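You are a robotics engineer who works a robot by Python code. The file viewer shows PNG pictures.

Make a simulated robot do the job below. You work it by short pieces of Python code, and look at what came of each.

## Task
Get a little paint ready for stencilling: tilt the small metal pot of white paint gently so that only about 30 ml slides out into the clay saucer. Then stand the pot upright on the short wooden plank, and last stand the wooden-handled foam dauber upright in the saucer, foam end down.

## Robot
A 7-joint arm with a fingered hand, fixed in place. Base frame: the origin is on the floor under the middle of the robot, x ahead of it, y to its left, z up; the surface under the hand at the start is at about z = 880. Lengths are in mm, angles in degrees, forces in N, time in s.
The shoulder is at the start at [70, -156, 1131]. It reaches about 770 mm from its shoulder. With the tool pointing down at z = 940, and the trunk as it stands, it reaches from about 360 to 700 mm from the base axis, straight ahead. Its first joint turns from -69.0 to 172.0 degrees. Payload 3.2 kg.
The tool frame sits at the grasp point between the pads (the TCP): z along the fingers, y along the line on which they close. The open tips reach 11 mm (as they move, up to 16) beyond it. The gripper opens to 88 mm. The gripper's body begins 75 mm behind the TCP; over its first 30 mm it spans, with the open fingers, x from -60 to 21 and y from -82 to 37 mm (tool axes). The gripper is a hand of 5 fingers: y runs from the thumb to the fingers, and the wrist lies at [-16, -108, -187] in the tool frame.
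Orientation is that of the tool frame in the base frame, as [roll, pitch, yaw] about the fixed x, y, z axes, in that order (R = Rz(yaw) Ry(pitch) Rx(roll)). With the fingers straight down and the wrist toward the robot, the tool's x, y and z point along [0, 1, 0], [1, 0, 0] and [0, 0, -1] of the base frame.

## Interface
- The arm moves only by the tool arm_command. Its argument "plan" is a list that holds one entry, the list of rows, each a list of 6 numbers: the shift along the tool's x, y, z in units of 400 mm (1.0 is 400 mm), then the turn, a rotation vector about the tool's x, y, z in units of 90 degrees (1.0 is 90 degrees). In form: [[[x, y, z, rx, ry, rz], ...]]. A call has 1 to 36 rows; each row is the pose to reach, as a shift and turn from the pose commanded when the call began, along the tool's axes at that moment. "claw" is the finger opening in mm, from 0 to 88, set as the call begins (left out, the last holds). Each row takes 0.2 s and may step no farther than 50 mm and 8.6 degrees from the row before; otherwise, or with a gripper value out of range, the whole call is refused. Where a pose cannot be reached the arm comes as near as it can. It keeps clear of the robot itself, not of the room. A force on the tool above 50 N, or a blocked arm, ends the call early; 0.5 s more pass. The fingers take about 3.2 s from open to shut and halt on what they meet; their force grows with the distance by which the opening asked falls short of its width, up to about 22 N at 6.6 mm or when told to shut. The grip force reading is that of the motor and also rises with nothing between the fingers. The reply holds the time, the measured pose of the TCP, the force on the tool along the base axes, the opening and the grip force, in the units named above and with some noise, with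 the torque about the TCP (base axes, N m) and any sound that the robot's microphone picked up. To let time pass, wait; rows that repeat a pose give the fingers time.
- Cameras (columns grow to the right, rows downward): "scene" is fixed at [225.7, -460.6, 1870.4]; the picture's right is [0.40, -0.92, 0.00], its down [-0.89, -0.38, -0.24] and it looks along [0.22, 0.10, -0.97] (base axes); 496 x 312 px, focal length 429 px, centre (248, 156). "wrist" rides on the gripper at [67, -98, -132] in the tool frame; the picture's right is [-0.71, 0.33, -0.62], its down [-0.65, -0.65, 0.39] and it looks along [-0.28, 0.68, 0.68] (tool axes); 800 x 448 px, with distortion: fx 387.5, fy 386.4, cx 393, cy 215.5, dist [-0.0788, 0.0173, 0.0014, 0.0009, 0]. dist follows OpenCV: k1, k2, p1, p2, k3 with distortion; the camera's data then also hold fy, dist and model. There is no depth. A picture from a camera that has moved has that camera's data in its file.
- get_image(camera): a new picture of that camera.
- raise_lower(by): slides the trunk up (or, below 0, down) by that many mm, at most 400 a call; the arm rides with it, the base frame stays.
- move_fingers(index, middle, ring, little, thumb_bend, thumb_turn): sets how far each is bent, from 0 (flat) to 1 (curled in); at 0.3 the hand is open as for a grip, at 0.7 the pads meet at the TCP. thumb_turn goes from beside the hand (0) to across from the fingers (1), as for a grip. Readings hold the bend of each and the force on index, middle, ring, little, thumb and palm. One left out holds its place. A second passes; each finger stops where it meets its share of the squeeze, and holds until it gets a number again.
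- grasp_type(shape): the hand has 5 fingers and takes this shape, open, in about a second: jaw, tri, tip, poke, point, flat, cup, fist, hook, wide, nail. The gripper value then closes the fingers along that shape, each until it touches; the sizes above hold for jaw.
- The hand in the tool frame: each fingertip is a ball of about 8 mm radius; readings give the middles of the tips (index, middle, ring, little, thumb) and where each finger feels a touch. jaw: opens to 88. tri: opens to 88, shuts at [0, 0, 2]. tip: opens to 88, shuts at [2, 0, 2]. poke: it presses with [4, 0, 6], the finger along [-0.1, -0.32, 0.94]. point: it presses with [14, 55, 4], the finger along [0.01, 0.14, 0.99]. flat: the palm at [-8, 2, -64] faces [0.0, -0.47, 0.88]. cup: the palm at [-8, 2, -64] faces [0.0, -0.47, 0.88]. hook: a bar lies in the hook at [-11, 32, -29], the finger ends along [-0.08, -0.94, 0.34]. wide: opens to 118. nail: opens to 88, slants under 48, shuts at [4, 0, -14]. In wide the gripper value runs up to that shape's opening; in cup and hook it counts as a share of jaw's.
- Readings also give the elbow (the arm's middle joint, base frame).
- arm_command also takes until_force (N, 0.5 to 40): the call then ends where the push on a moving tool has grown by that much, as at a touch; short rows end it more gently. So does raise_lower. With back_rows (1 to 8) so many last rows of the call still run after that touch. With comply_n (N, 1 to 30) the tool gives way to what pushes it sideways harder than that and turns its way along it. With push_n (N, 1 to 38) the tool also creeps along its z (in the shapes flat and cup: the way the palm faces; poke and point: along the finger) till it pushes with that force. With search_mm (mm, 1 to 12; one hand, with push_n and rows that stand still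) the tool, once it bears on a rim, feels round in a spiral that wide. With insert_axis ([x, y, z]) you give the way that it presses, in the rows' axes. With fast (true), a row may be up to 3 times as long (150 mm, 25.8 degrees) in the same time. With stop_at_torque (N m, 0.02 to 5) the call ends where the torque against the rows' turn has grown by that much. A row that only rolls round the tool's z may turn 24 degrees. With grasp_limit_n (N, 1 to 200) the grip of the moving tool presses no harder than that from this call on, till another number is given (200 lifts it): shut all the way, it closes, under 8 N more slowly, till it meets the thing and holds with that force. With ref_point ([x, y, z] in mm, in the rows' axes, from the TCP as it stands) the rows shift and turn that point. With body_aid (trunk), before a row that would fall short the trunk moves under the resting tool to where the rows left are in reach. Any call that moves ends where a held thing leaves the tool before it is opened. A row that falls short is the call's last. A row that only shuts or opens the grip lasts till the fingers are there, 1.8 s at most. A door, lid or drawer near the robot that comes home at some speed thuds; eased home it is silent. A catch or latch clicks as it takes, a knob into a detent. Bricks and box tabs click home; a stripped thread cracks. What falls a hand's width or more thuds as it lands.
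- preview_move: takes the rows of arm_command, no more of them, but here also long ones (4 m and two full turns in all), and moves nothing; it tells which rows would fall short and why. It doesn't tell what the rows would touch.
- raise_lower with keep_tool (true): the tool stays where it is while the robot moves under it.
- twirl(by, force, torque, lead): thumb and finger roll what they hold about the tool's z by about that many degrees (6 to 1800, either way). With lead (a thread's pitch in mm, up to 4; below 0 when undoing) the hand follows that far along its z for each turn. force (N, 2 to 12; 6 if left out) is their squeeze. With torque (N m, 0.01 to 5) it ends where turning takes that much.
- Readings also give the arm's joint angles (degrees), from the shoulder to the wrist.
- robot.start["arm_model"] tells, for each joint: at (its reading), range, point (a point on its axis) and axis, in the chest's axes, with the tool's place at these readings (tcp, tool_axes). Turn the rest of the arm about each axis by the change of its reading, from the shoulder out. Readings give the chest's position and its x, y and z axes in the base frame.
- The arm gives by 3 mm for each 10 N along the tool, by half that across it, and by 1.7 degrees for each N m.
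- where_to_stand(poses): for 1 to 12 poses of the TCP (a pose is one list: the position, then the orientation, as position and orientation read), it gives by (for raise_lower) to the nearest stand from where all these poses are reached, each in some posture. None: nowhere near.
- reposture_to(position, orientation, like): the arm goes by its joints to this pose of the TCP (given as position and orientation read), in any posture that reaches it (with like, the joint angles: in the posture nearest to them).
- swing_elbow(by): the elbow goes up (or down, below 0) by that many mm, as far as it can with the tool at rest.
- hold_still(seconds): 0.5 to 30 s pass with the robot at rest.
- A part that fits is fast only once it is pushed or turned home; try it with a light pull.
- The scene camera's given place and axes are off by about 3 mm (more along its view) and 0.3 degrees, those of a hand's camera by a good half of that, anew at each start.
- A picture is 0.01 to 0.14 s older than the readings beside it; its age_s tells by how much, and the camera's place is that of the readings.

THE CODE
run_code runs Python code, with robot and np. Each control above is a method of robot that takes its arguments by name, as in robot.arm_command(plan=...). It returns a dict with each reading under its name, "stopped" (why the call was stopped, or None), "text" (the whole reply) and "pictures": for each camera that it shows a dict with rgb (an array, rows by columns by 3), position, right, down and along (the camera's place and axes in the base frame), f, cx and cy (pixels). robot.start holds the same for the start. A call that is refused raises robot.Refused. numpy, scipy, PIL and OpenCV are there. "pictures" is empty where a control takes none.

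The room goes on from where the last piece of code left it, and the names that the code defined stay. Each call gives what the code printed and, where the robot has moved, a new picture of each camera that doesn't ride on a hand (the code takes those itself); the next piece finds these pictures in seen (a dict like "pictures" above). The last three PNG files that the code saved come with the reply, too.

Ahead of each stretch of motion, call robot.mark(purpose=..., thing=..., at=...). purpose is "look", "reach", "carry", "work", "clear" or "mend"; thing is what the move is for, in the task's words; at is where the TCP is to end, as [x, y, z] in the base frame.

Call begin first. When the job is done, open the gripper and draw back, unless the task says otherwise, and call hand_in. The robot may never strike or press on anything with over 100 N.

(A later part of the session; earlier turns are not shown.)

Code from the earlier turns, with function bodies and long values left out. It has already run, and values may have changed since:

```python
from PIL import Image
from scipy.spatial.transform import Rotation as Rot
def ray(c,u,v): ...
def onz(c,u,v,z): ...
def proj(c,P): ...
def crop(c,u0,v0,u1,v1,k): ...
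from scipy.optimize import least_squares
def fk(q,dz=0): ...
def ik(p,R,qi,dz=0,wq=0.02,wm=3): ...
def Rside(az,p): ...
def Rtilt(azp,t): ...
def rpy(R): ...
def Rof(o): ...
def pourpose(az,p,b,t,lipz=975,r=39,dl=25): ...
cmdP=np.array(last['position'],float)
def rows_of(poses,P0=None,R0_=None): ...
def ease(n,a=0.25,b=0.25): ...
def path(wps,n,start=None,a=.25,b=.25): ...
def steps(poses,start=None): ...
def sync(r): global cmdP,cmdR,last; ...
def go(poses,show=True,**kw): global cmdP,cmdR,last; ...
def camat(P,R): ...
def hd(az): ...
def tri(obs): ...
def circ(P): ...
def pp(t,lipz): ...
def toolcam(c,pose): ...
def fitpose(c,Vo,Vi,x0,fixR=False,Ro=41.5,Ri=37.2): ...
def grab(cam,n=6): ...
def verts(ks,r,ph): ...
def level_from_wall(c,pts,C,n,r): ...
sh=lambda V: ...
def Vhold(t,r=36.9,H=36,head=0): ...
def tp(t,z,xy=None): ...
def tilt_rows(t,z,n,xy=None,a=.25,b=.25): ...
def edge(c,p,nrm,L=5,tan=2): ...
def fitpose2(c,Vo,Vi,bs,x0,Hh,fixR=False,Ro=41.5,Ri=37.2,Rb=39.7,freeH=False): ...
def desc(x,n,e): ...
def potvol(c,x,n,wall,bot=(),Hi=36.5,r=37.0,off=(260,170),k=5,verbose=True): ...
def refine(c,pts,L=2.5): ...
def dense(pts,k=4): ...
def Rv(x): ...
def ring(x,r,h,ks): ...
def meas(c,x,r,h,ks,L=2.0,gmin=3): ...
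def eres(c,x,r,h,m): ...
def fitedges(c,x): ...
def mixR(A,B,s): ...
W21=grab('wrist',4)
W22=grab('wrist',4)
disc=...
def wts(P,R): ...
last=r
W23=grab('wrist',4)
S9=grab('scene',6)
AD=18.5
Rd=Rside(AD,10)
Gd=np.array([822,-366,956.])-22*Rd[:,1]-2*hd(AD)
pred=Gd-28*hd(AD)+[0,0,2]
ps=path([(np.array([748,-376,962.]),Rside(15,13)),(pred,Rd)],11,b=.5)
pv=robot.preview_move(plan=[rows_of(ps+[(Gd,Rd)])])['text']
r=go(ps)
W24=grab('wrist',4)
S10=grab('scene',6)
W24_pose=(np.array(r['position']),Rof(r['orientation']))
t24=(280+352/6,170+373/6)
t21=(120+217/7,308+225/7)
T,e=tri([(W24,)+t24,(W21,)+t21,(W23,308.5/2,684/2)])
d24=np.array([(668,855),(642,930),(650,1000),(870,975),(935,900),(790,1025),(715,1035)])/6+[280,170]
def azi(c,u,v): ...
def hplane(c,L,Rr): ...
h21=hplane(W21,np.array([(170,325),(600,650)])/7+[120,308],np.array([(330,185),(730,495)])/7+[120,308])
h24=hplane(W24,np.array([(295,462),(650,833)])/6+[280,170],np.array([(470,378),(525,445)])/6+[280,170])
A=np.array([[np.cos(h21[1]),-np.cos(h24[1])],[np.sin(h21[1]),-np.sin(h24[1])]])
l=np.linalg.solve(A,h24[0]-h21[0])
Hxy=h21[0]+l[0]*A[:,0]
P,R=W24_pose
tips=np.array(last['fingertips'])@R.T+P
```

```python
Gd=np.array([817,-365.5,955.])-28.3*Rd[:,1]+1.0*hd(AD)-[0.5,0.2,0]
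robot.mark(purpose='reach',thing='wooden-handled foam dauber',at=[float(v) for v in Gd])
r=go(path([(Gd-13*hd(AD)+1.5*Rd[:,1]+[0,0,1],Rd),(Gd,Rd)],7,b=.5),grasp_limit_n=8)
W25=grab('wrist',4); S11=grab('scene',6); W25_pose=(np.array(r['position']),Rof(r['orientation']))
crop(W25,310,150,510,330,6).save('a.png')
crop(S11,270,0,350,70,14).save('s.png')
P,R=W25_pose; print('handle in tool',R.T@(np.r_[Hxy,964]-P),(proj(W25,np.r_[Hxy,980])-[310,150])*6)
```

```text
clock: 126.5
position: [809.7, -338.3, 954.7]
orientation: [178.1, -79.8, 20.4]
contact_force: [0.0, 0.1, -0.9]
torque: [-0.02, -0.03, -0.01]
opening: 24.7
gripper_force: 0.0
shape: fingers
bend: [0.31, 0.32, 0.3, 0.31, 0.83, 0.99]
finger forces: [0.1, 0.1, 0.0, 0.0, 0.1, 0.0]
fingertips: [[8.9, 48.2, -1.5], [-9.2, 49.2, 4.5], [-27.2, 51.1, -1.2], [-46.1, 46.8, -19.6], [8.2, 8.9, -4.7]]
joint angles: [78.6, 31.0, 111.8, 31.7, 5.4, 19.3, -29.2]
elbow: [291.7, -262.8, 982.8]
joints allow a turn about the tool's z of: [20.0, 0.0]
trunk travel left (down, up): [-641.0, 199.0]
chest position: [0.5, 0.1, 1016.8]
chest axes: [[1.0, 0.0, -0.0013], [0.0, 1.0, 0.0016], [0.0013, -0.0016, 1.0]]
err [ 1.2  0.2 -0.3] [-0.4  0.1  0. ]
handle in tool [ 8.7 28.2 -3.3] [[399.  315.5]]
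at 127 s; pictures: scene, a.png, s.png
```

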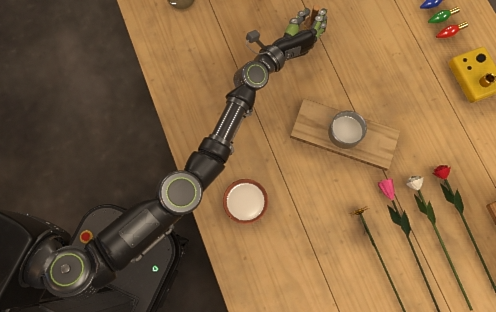

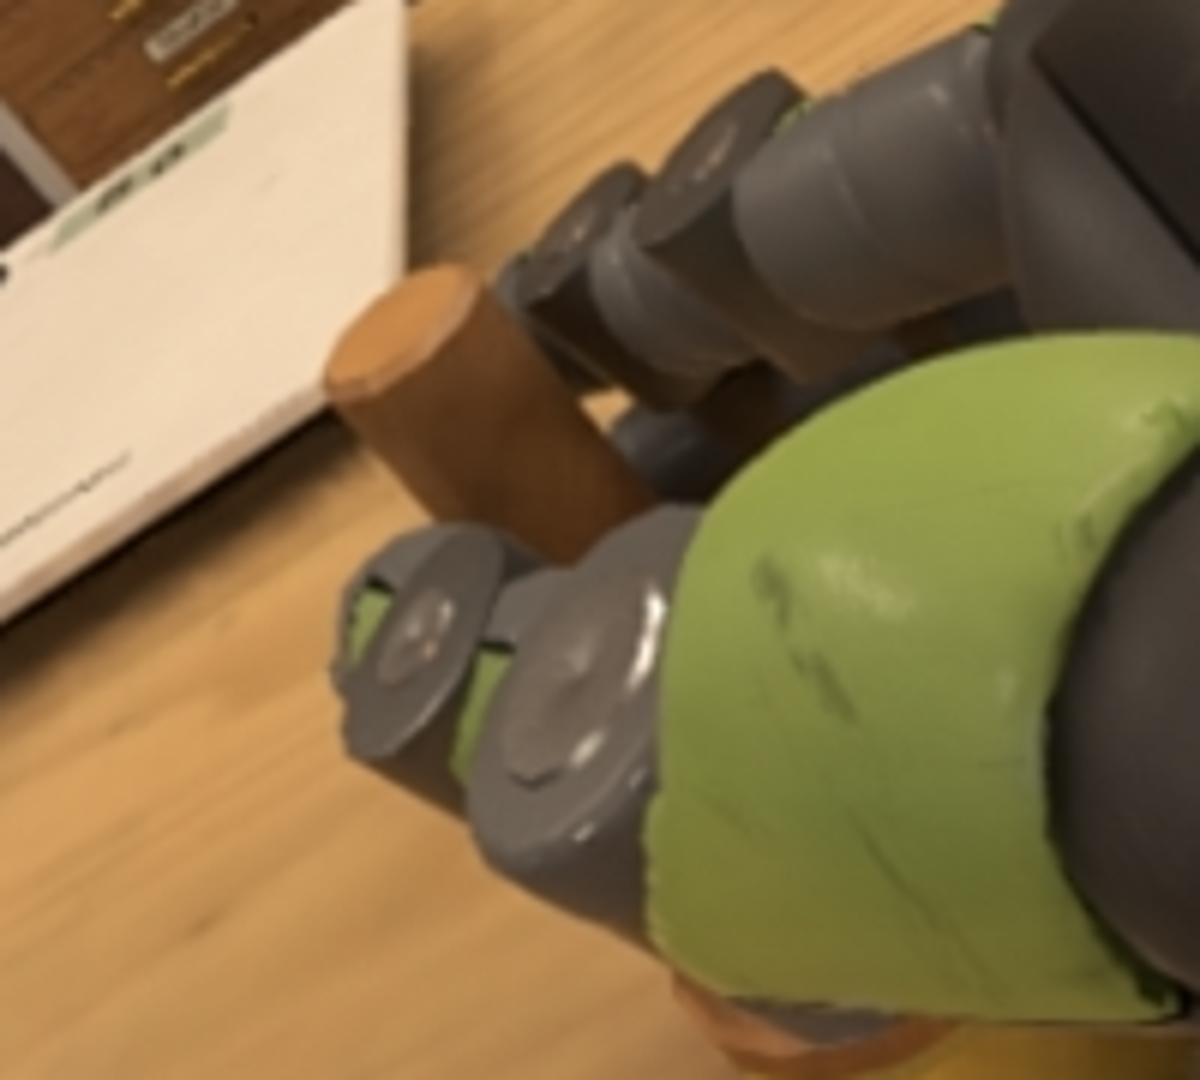

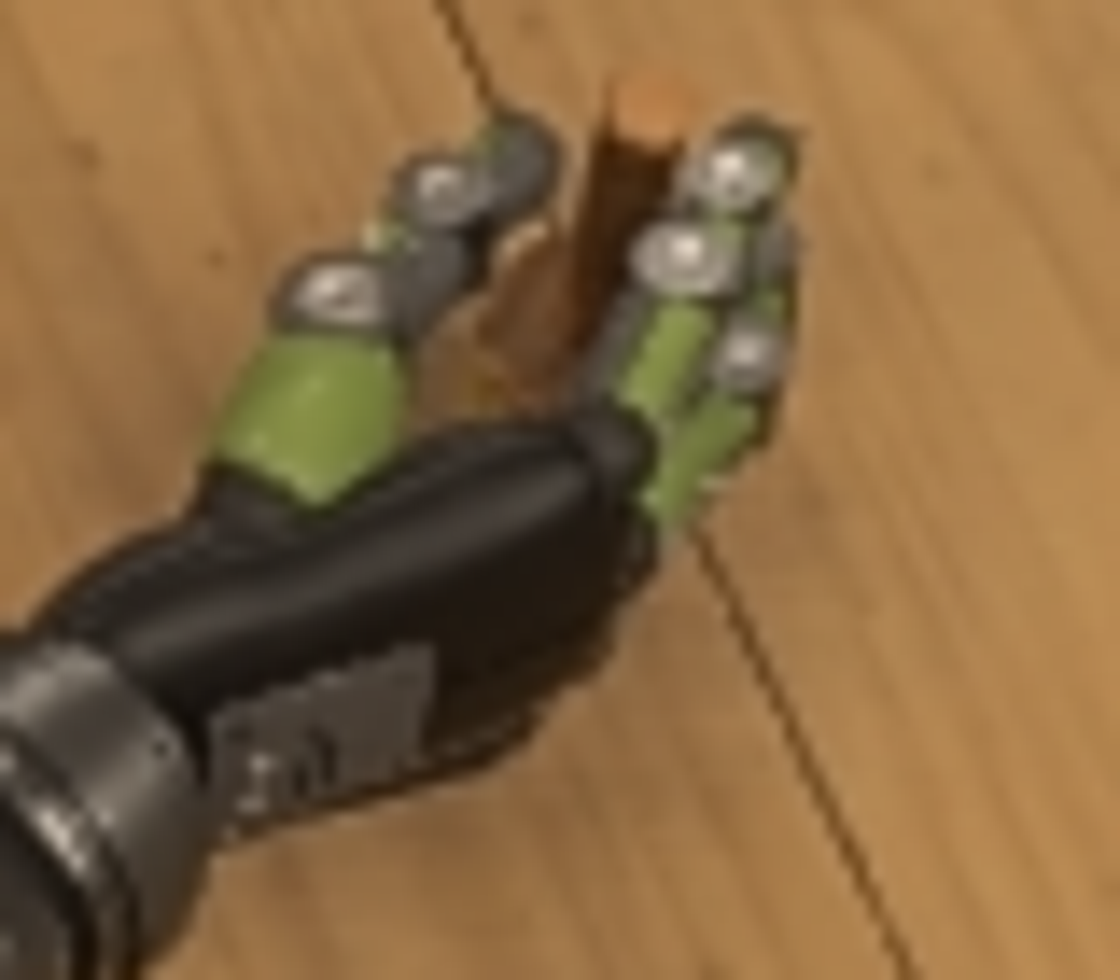

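```python
r=robot.move_fingers(index=0.5,thumb_bend=0.89); print(r['text']); last=r
W26=grab('wrist',3); S12=grab('scene',6)
crop(W26,310,150,510,380,5).save('a.png')
crop(S12,270,0,350,70,14).save('s.png')
```

```text
clock: 127.8
position: [809.6, -338.5, 954.6]
orientation: [178.1, -79.8, 20.4]
contact_force: [-0.2, 0.6, 0.1]
mean force: [0.14, -0.32, -0.02]
torque: [0.0, 0.03, -0.05]
opening: 8.3
gripper_force: 0.1
shape: fingers
bend: [0.43, 0.32, 0.3, 0.31, 0.92, 0.99]
finger forces: [0.1, 0.0, 0.0, 0.0, 0.1, 0.1]
fingertips: [[10.2, 37.0, 1.8], [-9.2, 49.2, 4.5], [-27.2, 51.1, -1.2], [-46.1, 46.8, -19.6], [8.5, 16.1, -8.4]]
joint angles: [78.6, 31.1, 111.8, 31.7, 5.4, 19.4, -29.2]
elbow: [291.7, -262.8, 982.8]
trunk travel left (down, up): [-641.0, 199.0]
chest position: [0.5, 0.1, 1016.7]
chest axes: [[1.0, 0.0, -0.0013], [0.0, 1.0, 0.0015], [0.0013, -0.0015, 1.0]]
at 128 s; pictures: scene, a.png, s.png
```

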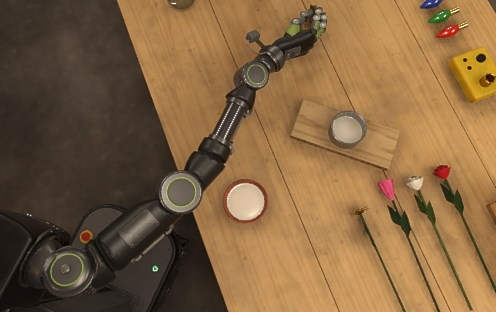

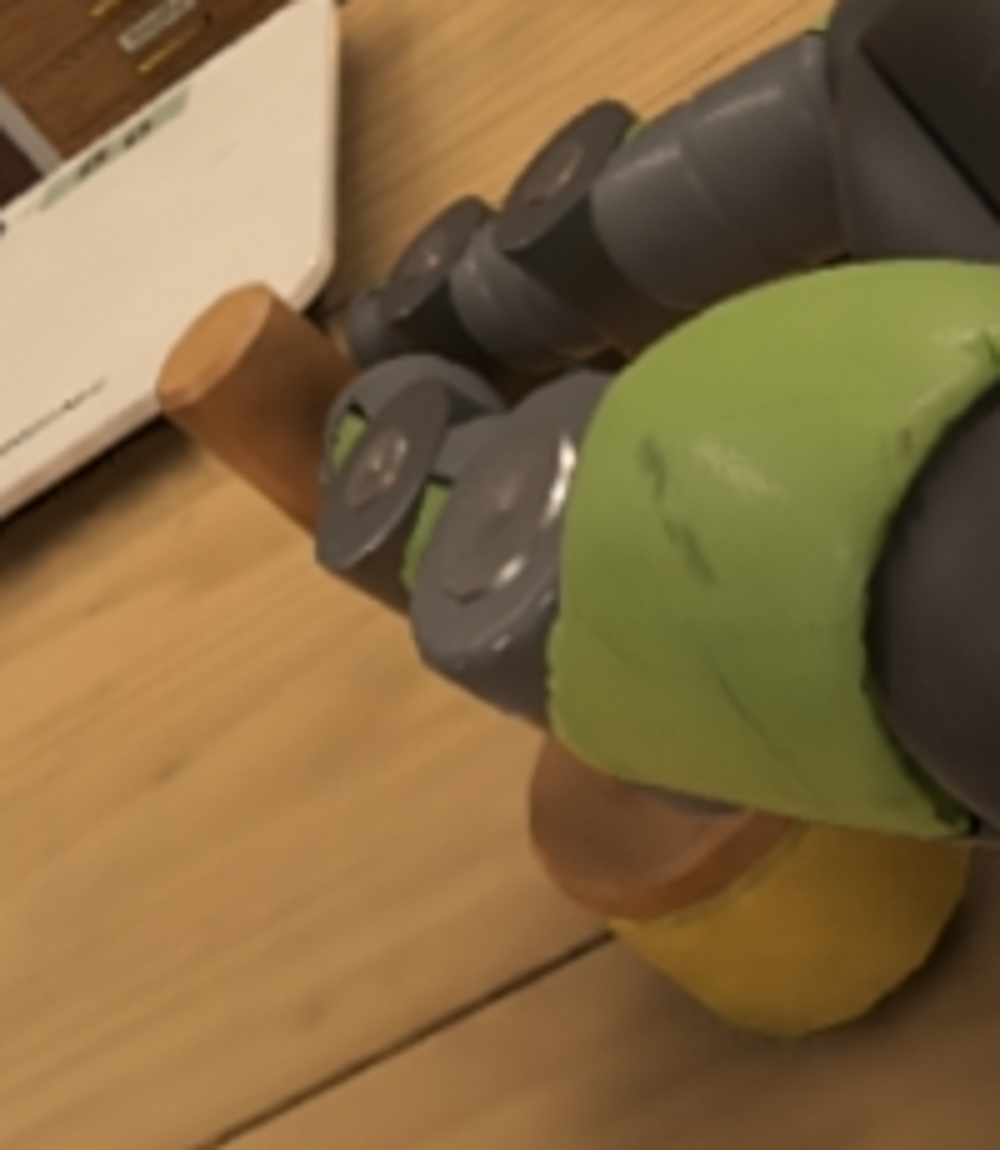

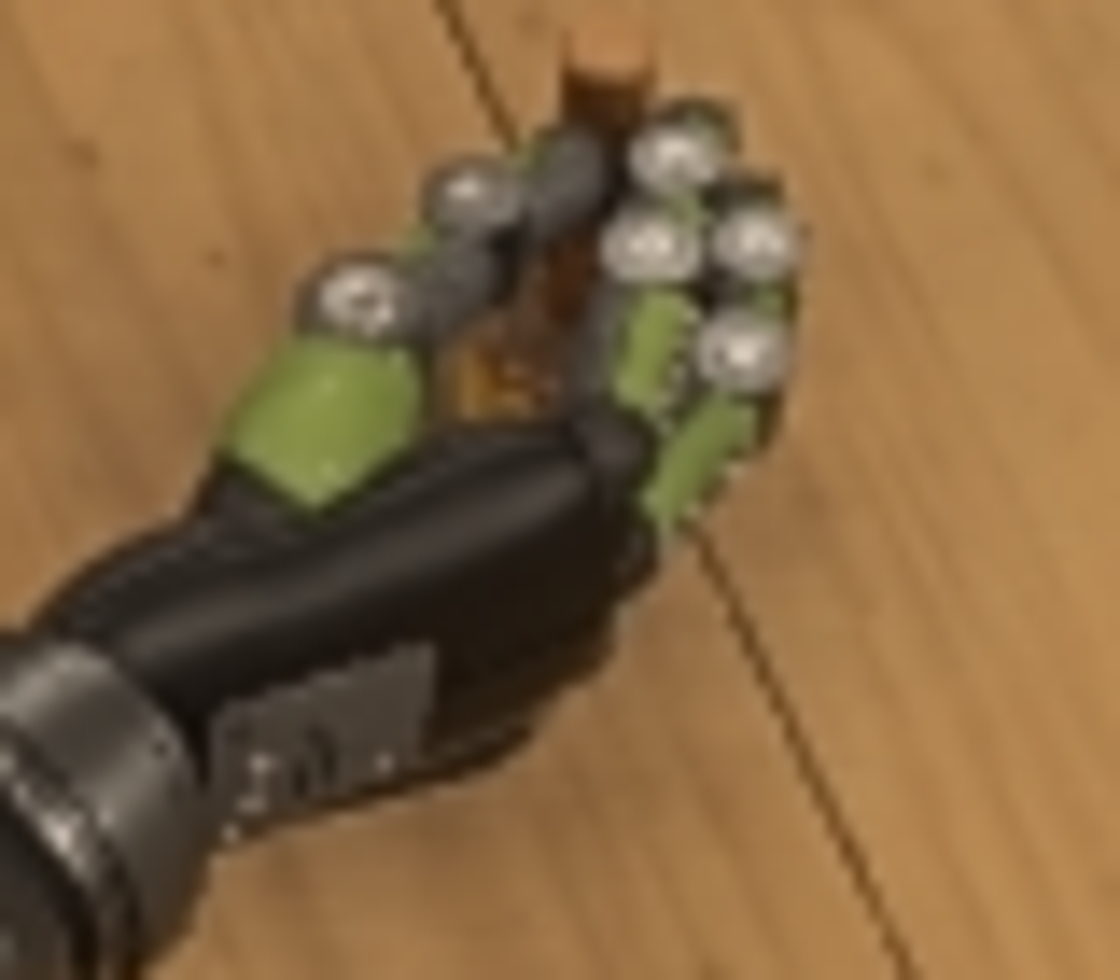

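```python
robot.mark(purpose='mend',thing='wooden-handled foam dauber',at=[float(v) for v in Gd])
Wq=grab('wrist',1)
r=robot.move_fingers(index=0.3,thumb_bend=0.68); print(r['text']); last=r
W27=grab('wrist',3); S13=grab('scene',6)
im=Image.new('RGB',(1600,920)); im.paste(crop(Wq,310,150,510,380,4),(0,0)); im.paste(crop(W27,310,150,510,380,4),(800,0)); im.save('a.png')
crop(S13,270,0,350,70,14).save('s.png')
```

```text
clock: 129.2
position: [809.7, -338.4, 954.6]
orientation: [178.1, -79.8, 20.4]
contact_force: [0.1, 0.7, 0.3]
mean force: [0.06, -0.05, -0.17]
torque: [-0.03, -0.01, -0.03]
opening: 33.7
gripper_force: 0.1
shape: fingers
bend: [0.31, 0.32, 0.3, 0.31, 0.69, 0.99]
finger forces: [0.0, 0.0, 0.0, 0.1, 0.1, 0.1]
fingertips: [[8.1, 48.3, -1.1], [-9.2, 49.2, 4.5], [-27.2, 51.1, -1.2], [-46.1, 46.8, -19.6], [6.3, 0.0, -1.9]]
joint angles: [78.6, 31.1, 111.8, 31.7, 5.4, 19.4, -29.2]
elbow: [291.7, -262.8, 982.8]
trunk travel left (down, up): [-641.0, 199.0]
chest position: [0.5, 0.2, 1016.7]
chest axes: [[1.0, 0.0, -0.0013], [0.0, 1.0, 0.0015], [0.0013, -0.0015, 1.0]]
at 129 s; pictures: scene, a.png, s.png
```

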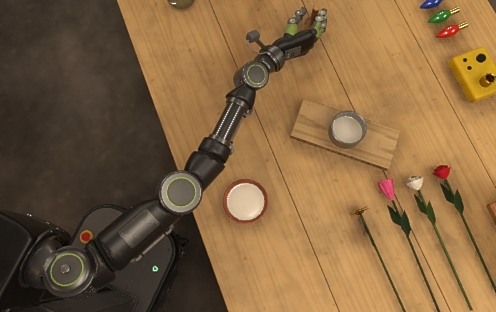

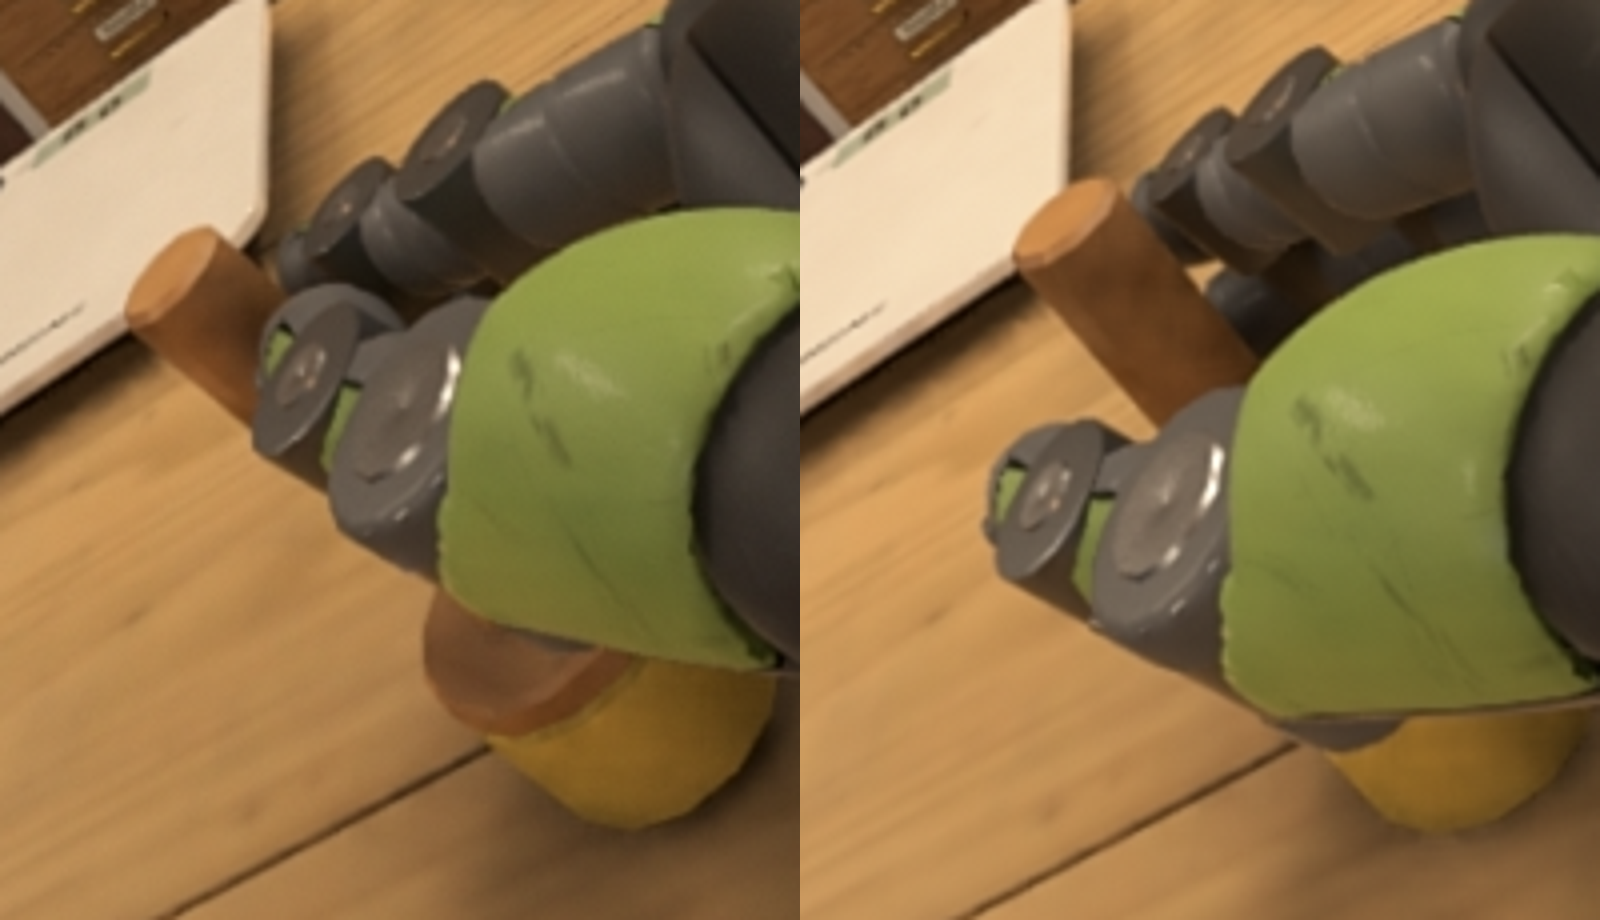

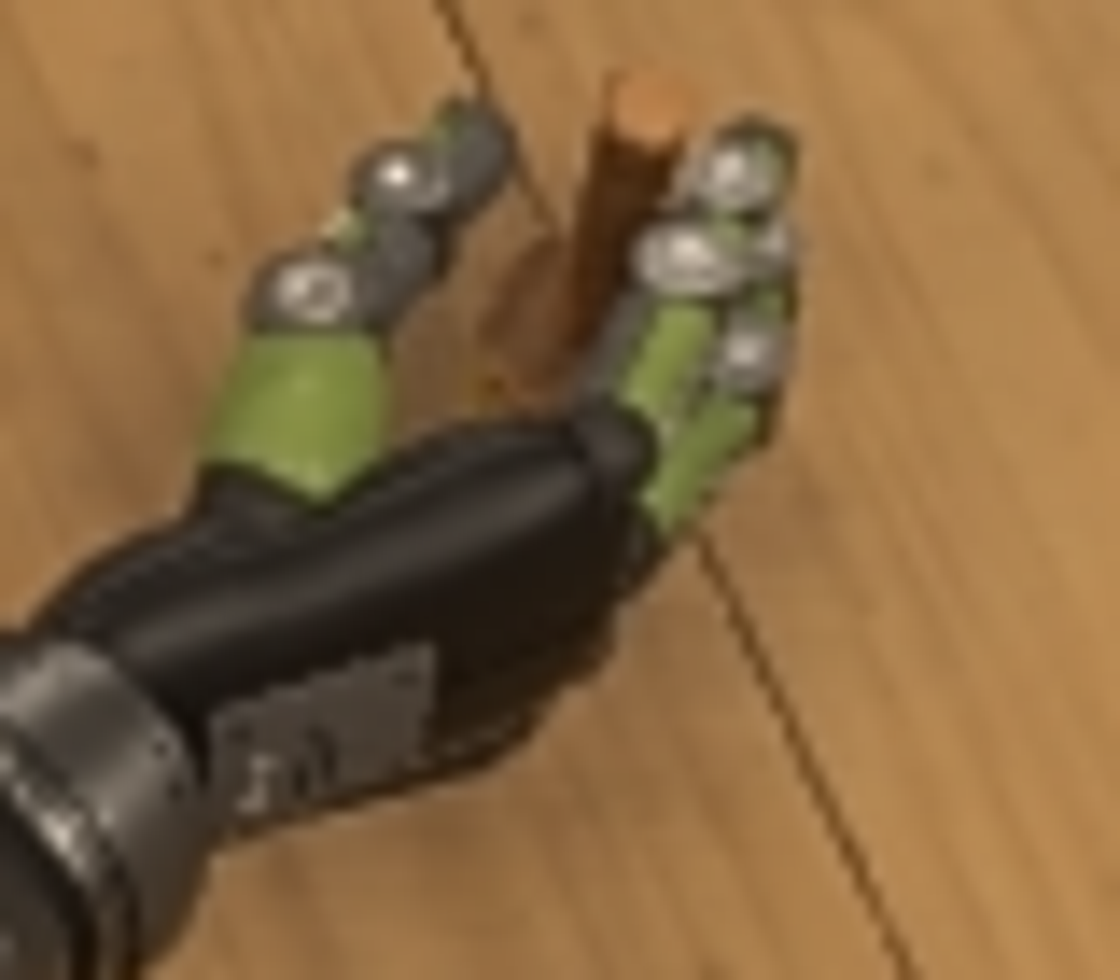

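```python
Gd2=Gd+10.2*Rd[:,1]+2.5*hd(AD)
pv=robot.preview_move(plan=[rows_of([(Gd2,Rd)])])['text']; print(pv)
robot.mark(purpose='mend',thing='wooden-handled foam dauber',at=[float(v) for v in Gd2])
r=go(path([(Gd2,Rd)],5,b=.6))
P=np.array(r['position']); R=Rof(r['orientation']); ht=R.T@(np.r_[Hxy,964]-P); print('handle in tool',ht)
W28=grab('wrist',3); S14=grab('scene',4)
if 16<ht[1]<20.5 and ht[2]<-4:
    r=robot.move_fingers(index=0.58); print(r['text']); last=r
W29=grab('wrist',3); S15=grab('scene',4)
im=Image.new('RGB',(1600,920)); im.paste(crop(W28,310,170,510,400,4),(0,0)); im.paste(crop(W29,310,170,510,400,4),(800,0)); im.save('a.png')
im=Image.new('RGB',(1600,700)); im.paste(crop(S14,270,0,350,70,10),(0,0)); im.paste(crop(S15,270,0,350,70,10),(800,0)); im.save('s.png')
```

```text
every row is in reach
fingertips at the last pose, as now bent (base frame): [[830.0, -394.0, 963.0], [832.0, -393.0, 945.0], [825.0, -398.0, 929.0], [803.0, -401.0, 913.0], [814.0, -347.0, 961.0]]
clock: 130.5
position: [814.4, -347.5, 955.3]
orientation: [178.1, -79.8, 20.4]
contact_force: [-0.2, 0.4, 0.4]
torque: [0.01, 0.04, -0.01]
opening: 43.3
gripper_force: 0.1
shape: fingers
bend: [0.3, 0.32, 0.3, 0.31, 0.68, 0.99]
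finger forces: [0.0, 0.0, 0.1, 0.1, 0.0, 0.0]
fingertips: [[8.0, 50.0, -1.2], [-9.2, 49.2, 4.5], [-27.2, 51.1, -1.2], [-46.1, 46.8, -19.6], [5.0, -7.8, 2.5]]
joint angles: [82.1, 23.9, 110.1, 16.2, 10.3, 11.7, -34.0]
elbow: [305.8, -231.5, 994.0]
joints allow a turn about the tool's z of: [0.0, 0.0]
trunk travel left (down, up): [-641.0, 199.0]
chest position: [1.2, -0.4, 1018.0]
chest axes: [[1.0, 0.0, -0.0014], [0.0, 1.0, 0.0013], [0.0014, -0.0013, 1.0]]
err [ 0.3 -0.1  0.3] [-0.4  0.1  0. ]
handle in tool [ 7.9 17.9 -4.7]
clock: 131.8
position: [814.4, -347.4, 955.5]
orientation: [178.1, -79.8, 20.4]
contact_force: [0.2, 0.8, 0.9]
mean force: [0.04, -0.16, 0.12]
torque: [-0.03, 0.02, -0.01]
opening: 34.4
gripper_force: 0.0
shape: fingers
bend: [0.39, 0.32, 0.3, 0.31, 0.68, 0.99]
finger forces: [0.1, 0.0, 0.0, 0.0, 0.0, 0.0]
fingertips: [[11.2, 40.4, 0.9], [-9.2, 49.2, 4.5], [-27.2, 51.1, -1.2], [-46.1, 46.8, -19.6], [4.8, -8.6, 2.2]]
joint angles: [82.1, 23.9, 110.1, 16.3, 10.2, 11.8, -34.0]
elbow: [305.8, -231.5, 994.0]
trunk travel left (down, up): [-641.0, 199.0]
chest position: [1.1, -0.6, 1018.0]
chest axes: [[1.0, 0.0, -0.0014], [0.0, 1.0, 0.0015], [0.0014, -0.0015, 1.0]]
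at 132 s; pictures: scene, a.png, s.png
```

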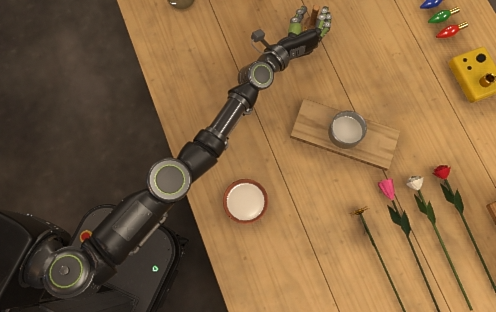

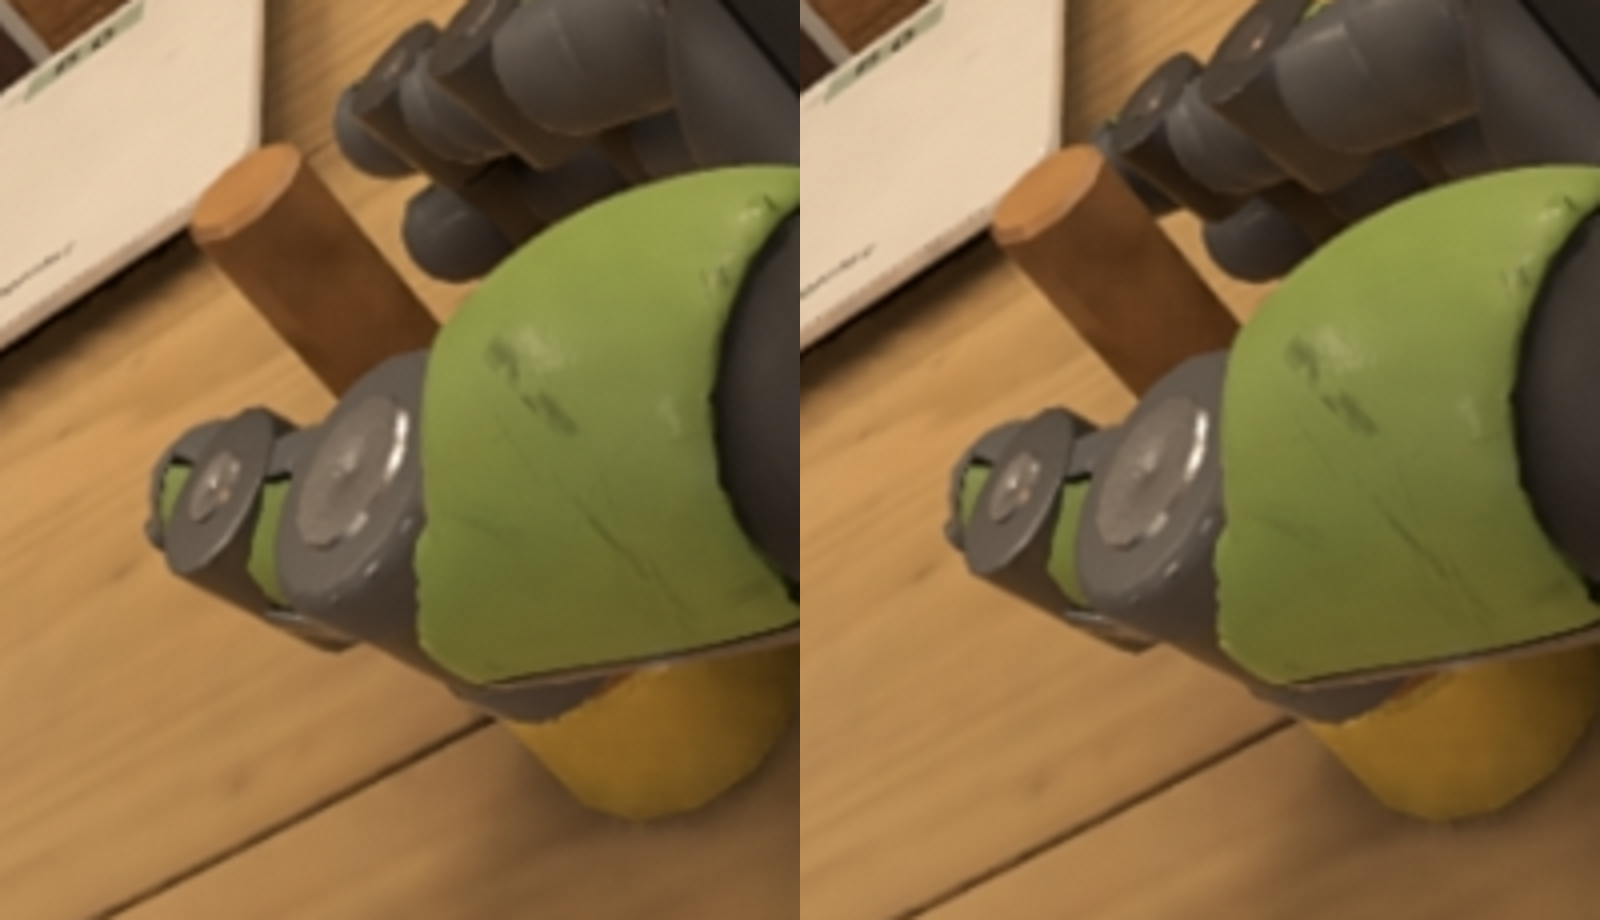

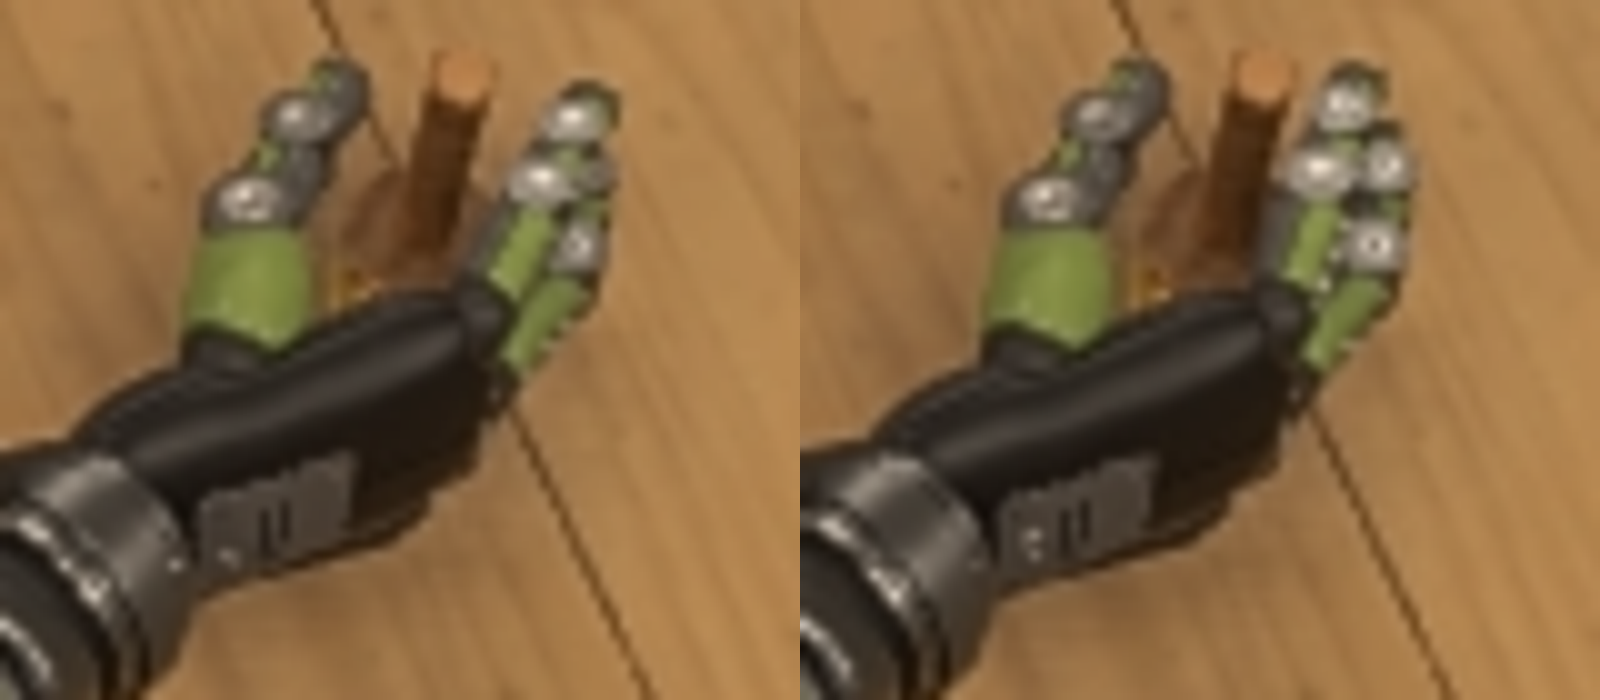

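```python
r=robot.move_fingers(index=0.58,thumb_bend=0.735); print(r['bend'],r['finger forces'],r['fingertips'],r.get('touch'))
W28=grab('wrist',1)
r=robot.hold_still(seconds=0.7); print(r['text']); last=r
W29=grab('wrist',3); S15=grab('scene',4); W29_pose=(np.array(r['position']),Rof(r['orientation']))
im=Image.new('RGB',(1600,920)); im.paste(crop(W28,310,170,510,400,4),(0,0)); im.paste(crop(W29,310,170,510,400,4),(800,0)); im.save('a.png')
crop(S15,270,0,350,70,12).save('s.png')
```

```text
[0.52, 0.32, 0.3, 0.31, 0.72, 0.99] [2.9, 0.0, 0.1, 0.0, 2.5, 0.0] [[9.1, 26.8, 2.3], [-9.2, 49.2, 4.5], [-27.2, 51.1, -1.2], [-46.1, 46.8, -19.6], [6.3, -1.8, 0.0]] [[8.5, 20.4, -4.7], None, None, None, [6.1, 4.8, 0.2]]
clock: 133.9
position: [814.5, -348.3, 955.0]
orientation: [178.1, -79.8, 20.4]
contact_force: [0.7, 0.4, 1.6]
mean force: [-0.39, 0.01, 0.7]
torque: [0.04, -0.02, 0.0]
opening: 13.6
gripper_force: 4.8
shape: fingers
bend: [0.52, 0.32, 0.3, 0.31, 0.72, 0.99]
finger forces: [4.4, 0.1, 0.0, 0.0, 4.1, 0.0]
fingertips: [[9.1, 26.8, 2.3], [-9.2, 49.2, 4.5], [-27.2, 51.1, -1.2], [-46.1, 46.8, -19.6], [6.0, -1.0, 0.1]]
touch: [[9.3, 20.2, -5.9], -, -, -, [5.7, 4.9, -0.1]]
joint angles: [82.1, 23.9, 110.1, 16.3, 10.2, 11.8, -34.0]
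elbow: [305.8, -231.5, 994.0]
trunk travel left (down, up): [-641.0, 199.0]
chest position: [0.9, -0.5, 1018.0]
chest axes: [[1.0, 0.0, -0.0012], [0.0, 1.0, 0.0014], [0.0012, -0.0014, 1.0]]
at 134 s; pictures: scene, a.png, s.png
```

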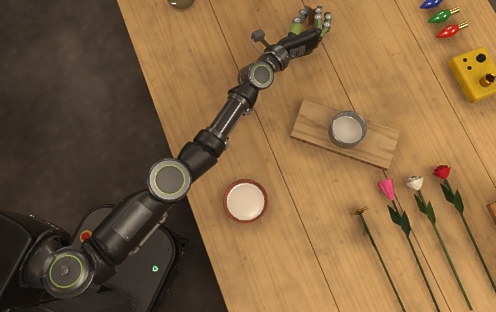

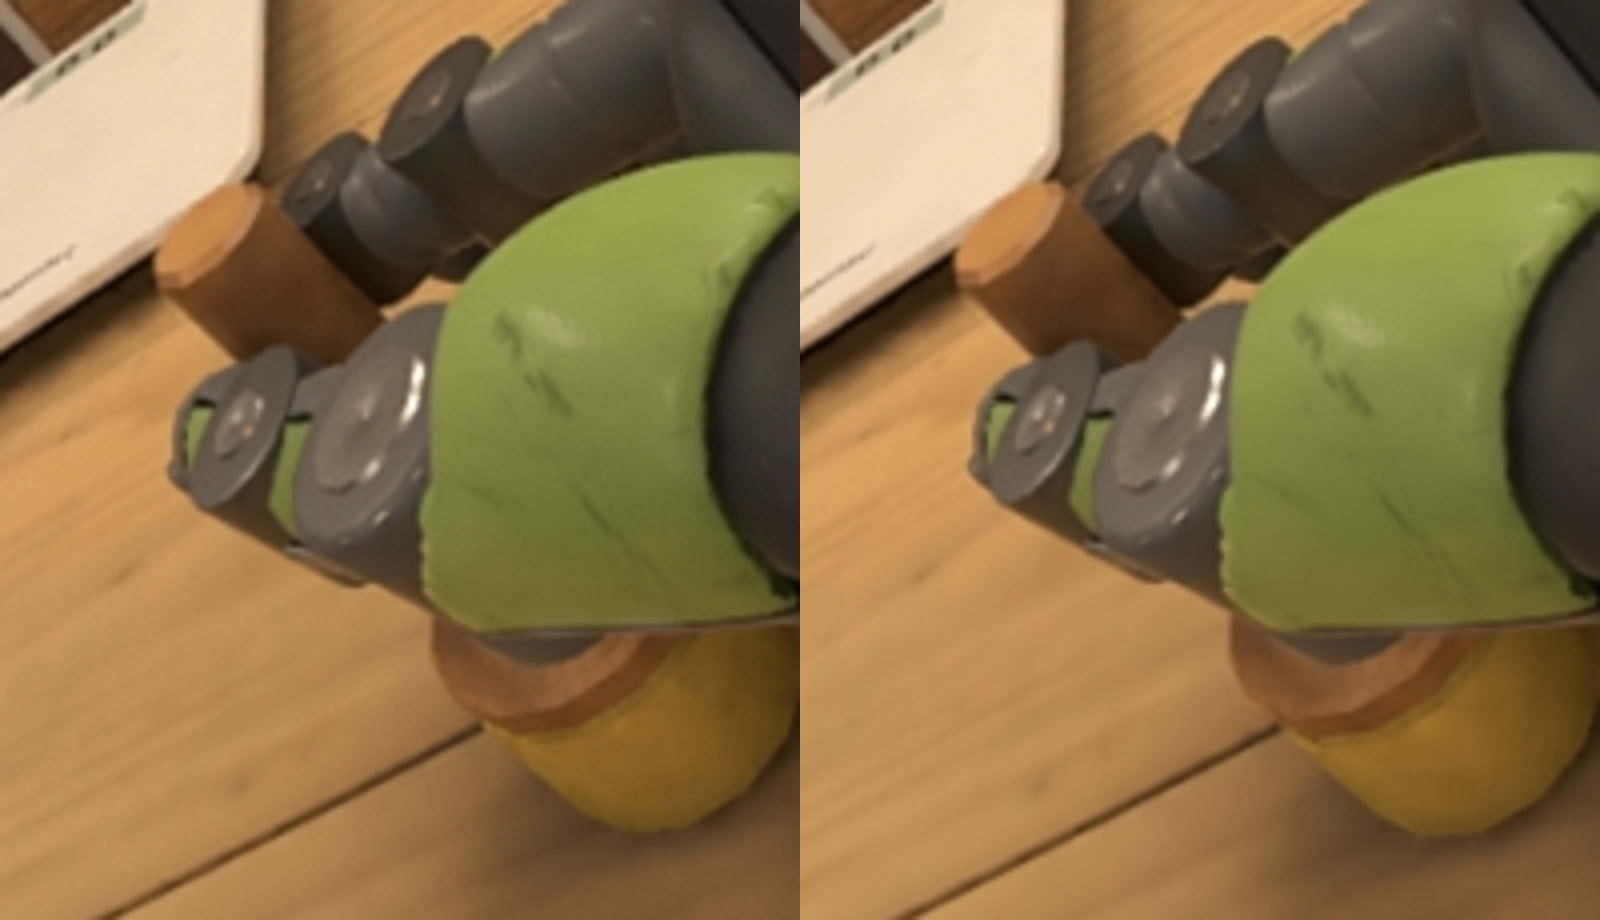

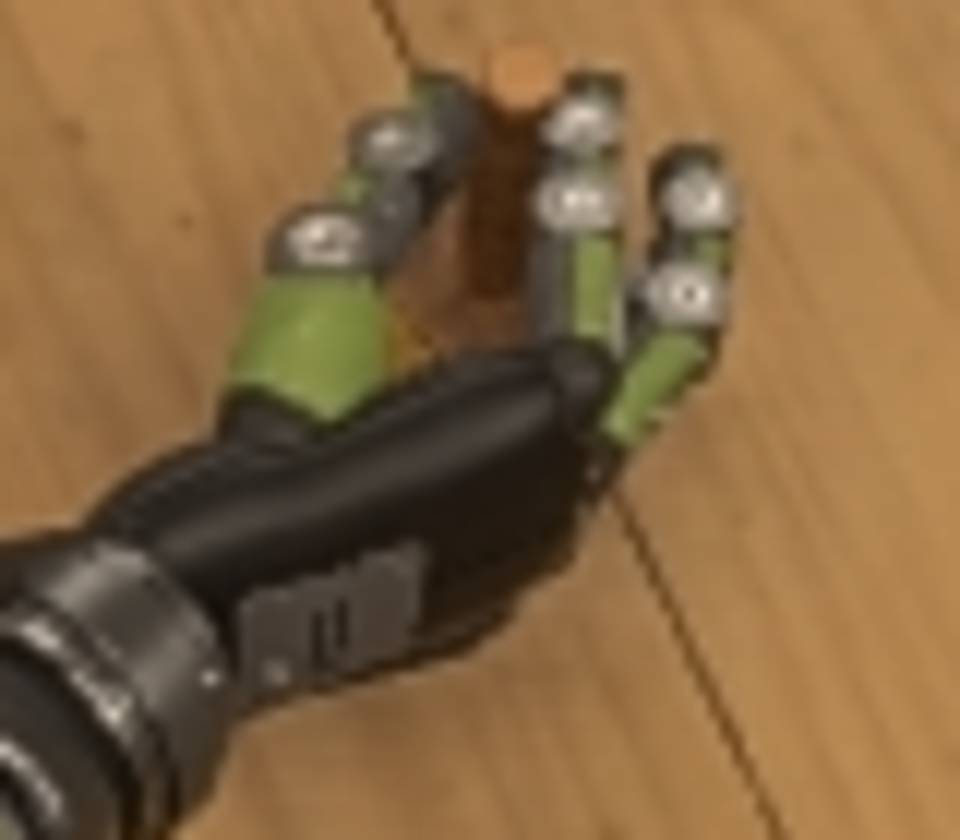

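```python
robot.mark(purpose='carry',thing='wooden-handled foam dauber',at=[340.,-381.,959.])
r=robot.raise_lower(by=110); print(r['text']); last=r
cmdP=cmdP+[0,0,110]; print(np.array(r['position'])-cmdP)
W30=grab('wrist',3); S16=grab('scene',4); W30_pose=(np.array(r['position']),Rof(r['orientation']))
im=Image.new('RGB',(1680,920)); im.paste(crop(W29,320,170,530,400,4),(0,0)); im.paste(crop(W30,320,170,530,400,4),(840,0)); im.save('a.png')
sauc=np.array([346.2,-392.,959.])
for az in (30,38,46):
    Rs=Rside(az,10); Pt=sauc-Rs@np.array([0,15,-2.])
    ps=path([(np.array([560,-370,1040.]),Rside(27,10)),(Pt+[0,0,36],Rs)],20)+[(Pt,Rs)]
    q=np.array(r['joint angles'])
    for P_,R_ in ps: q,e=ik(P_,R_,q,-4)
    print(az,q,e,robot.preview_move(plan=[rows_of(ps)])['text'].split('\n')[0])
```

```text
clock: 135.8
position: [814.7, -347.2, 1064.1]
orientation: [179.4, -79.8, 19.2]
contact_force: [0.6, 0.4, 0.2]
torque: [0.01, 0.03, -0.03]
opening: 13.7
gripper_force: 3.9
shape: fingers
bend: [0.52, 0.32, 0.3, 0.31, 0.73, 0.99]
finger forces: [4.1, 0.0, 0.1, 0.1, 3.7, 0.1]
fingertips: [[9.1, 26.8, 2.3], [-9.2, 49.2, 4.5], [-27.2, 51.1, -1.2], [-46.1, 46.8, -19.6], [6.0, -1.0, 0.1]]
touch: [[9.1, 21.1, -3.6], -, -, -, [6.6, 6.3, 0.8]]
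joint angles: [81.7, 24.2, 112.6, 17.2, 10.4, 12.3, -36.3]
elbow: [306.6, -231.8, 1101.9]
trunk travel left (down, up): [-751.0, 89.0]
chest position: [2.5, -1.3, 1124.1]
chest axes: [[1.0, 0.0, -0.0016], [0.0, 1.0, 0.0017], [0.0016, -0.0017, 1.0]]
[ 0.6  0.2 -0.9]
30 [ 25.1 130.7  86.7 133.  -82.2  59.9  78.1] 0.04822860654538257 every row is in reach
38 [ 28.3 130.   85.2 126.7  84.2 -57.7 -91.9] 0.023481657229070235 every row is in reach
46 [ 33.8 128.4  83.3 119.8  69.7 -56.5 -81.1] 0.012534476321594332 every row is in reach
at 136 s; pictures: scene, a.png
```

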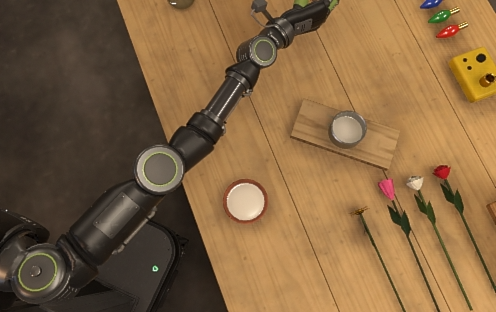

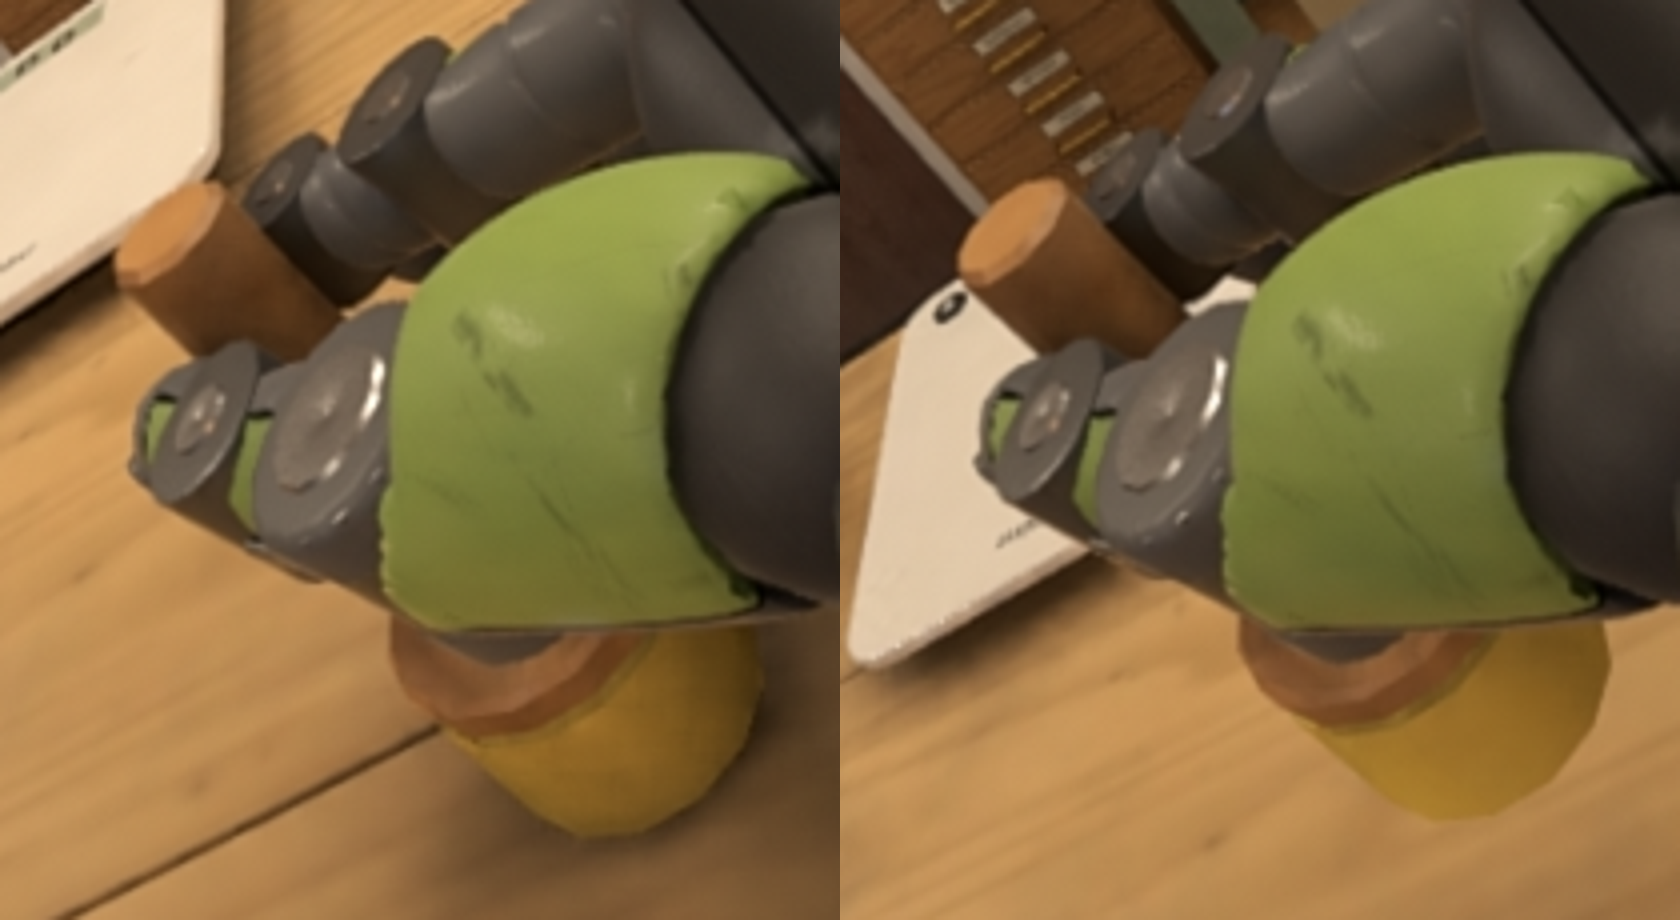

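```python
def fitd(c,pose,top,bot,dsc,ypin):
    tc=toolcam(c,pose); up=pose[1].T@np.array([0,0,1.])
    def model(x):
        n=Rot.from_rotvec([0,x[3],x[4]]).as_matrix()@up; return x[:3],n
    def f(x):
        T_,n=model(x); e=list(proj(tc,T_)[0]-top)
        for pts,h,rr in ((bot,100,21.0),(dsc,68.7,19.4)):
            C=T_-h*n
            for u,v in pts:
                d=ray(tc,u,v); Q=tc['position']+d*((C-tc['position'])@n)/(d@n); e.append((np.linalg.norm(Q-C)-rr)*1.5)
        e.append(((T_-16*n)[1]-ypin)*2)
        return e
    s=least_squares(f,[24,ypin,-5,0,0]); T_,n=model(s.x)
    print('top',T_,'bottom',T_-100*n,'n',n.round(3).tolist(),'up',up.round(3).tolist(),'ang',np.degrees(np.arccos(n@up)).round(1),np.std(s.fun).round(2)); return T_,n
o=np.array([320,170])
fitd(W29,W29_pose,np.array([245,193])/4+[310,170],np.array([(795,700),(765,765),(705,812),(640,822),(585,803)])/4+[310,170],[],18.2)
fitd(W29,W29_pose,np.array([168,233])/4+o,np.array([(763,690),(742,755),(682,815),(615,838),(555,825)])/4+o,np.array([(390,650),(420,690),(480,708),(545,690),(600,652)])/4+o,12.8)
Td,nd=fitd(W30,W30_pose,np.array([172,230])/4+o,np.array([(771,662),(748,742),(688,802),(620,822),(558,808)])/4+o,np.array([(398,640),(428,682),(490,698),(553,680),(605,645)])/4+o,13.5)
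```

```text
top [23.7 17.8 -6.4] bottom [-74.3  20.   13.5] n [0.98, -0.022, -0.199] up [0.984, 0.006, -0.177] ang 2.0 0.72
top [24.1 11.4 -4.7] bottom [-74.2  18.   12.5] n [0.983, -0.066, -0.172] up [0.984, 0.006, -0.177] ang 4.1 0.8
top [24.  11.8 -7.3] bottom [-74.   20.9  10.4] n [0.98, -0.091, -0.177] up [0.984, 0.002, -0.177] ang 5.3 0.74
at 136 s; pictures: none, as the robot has not moved
```

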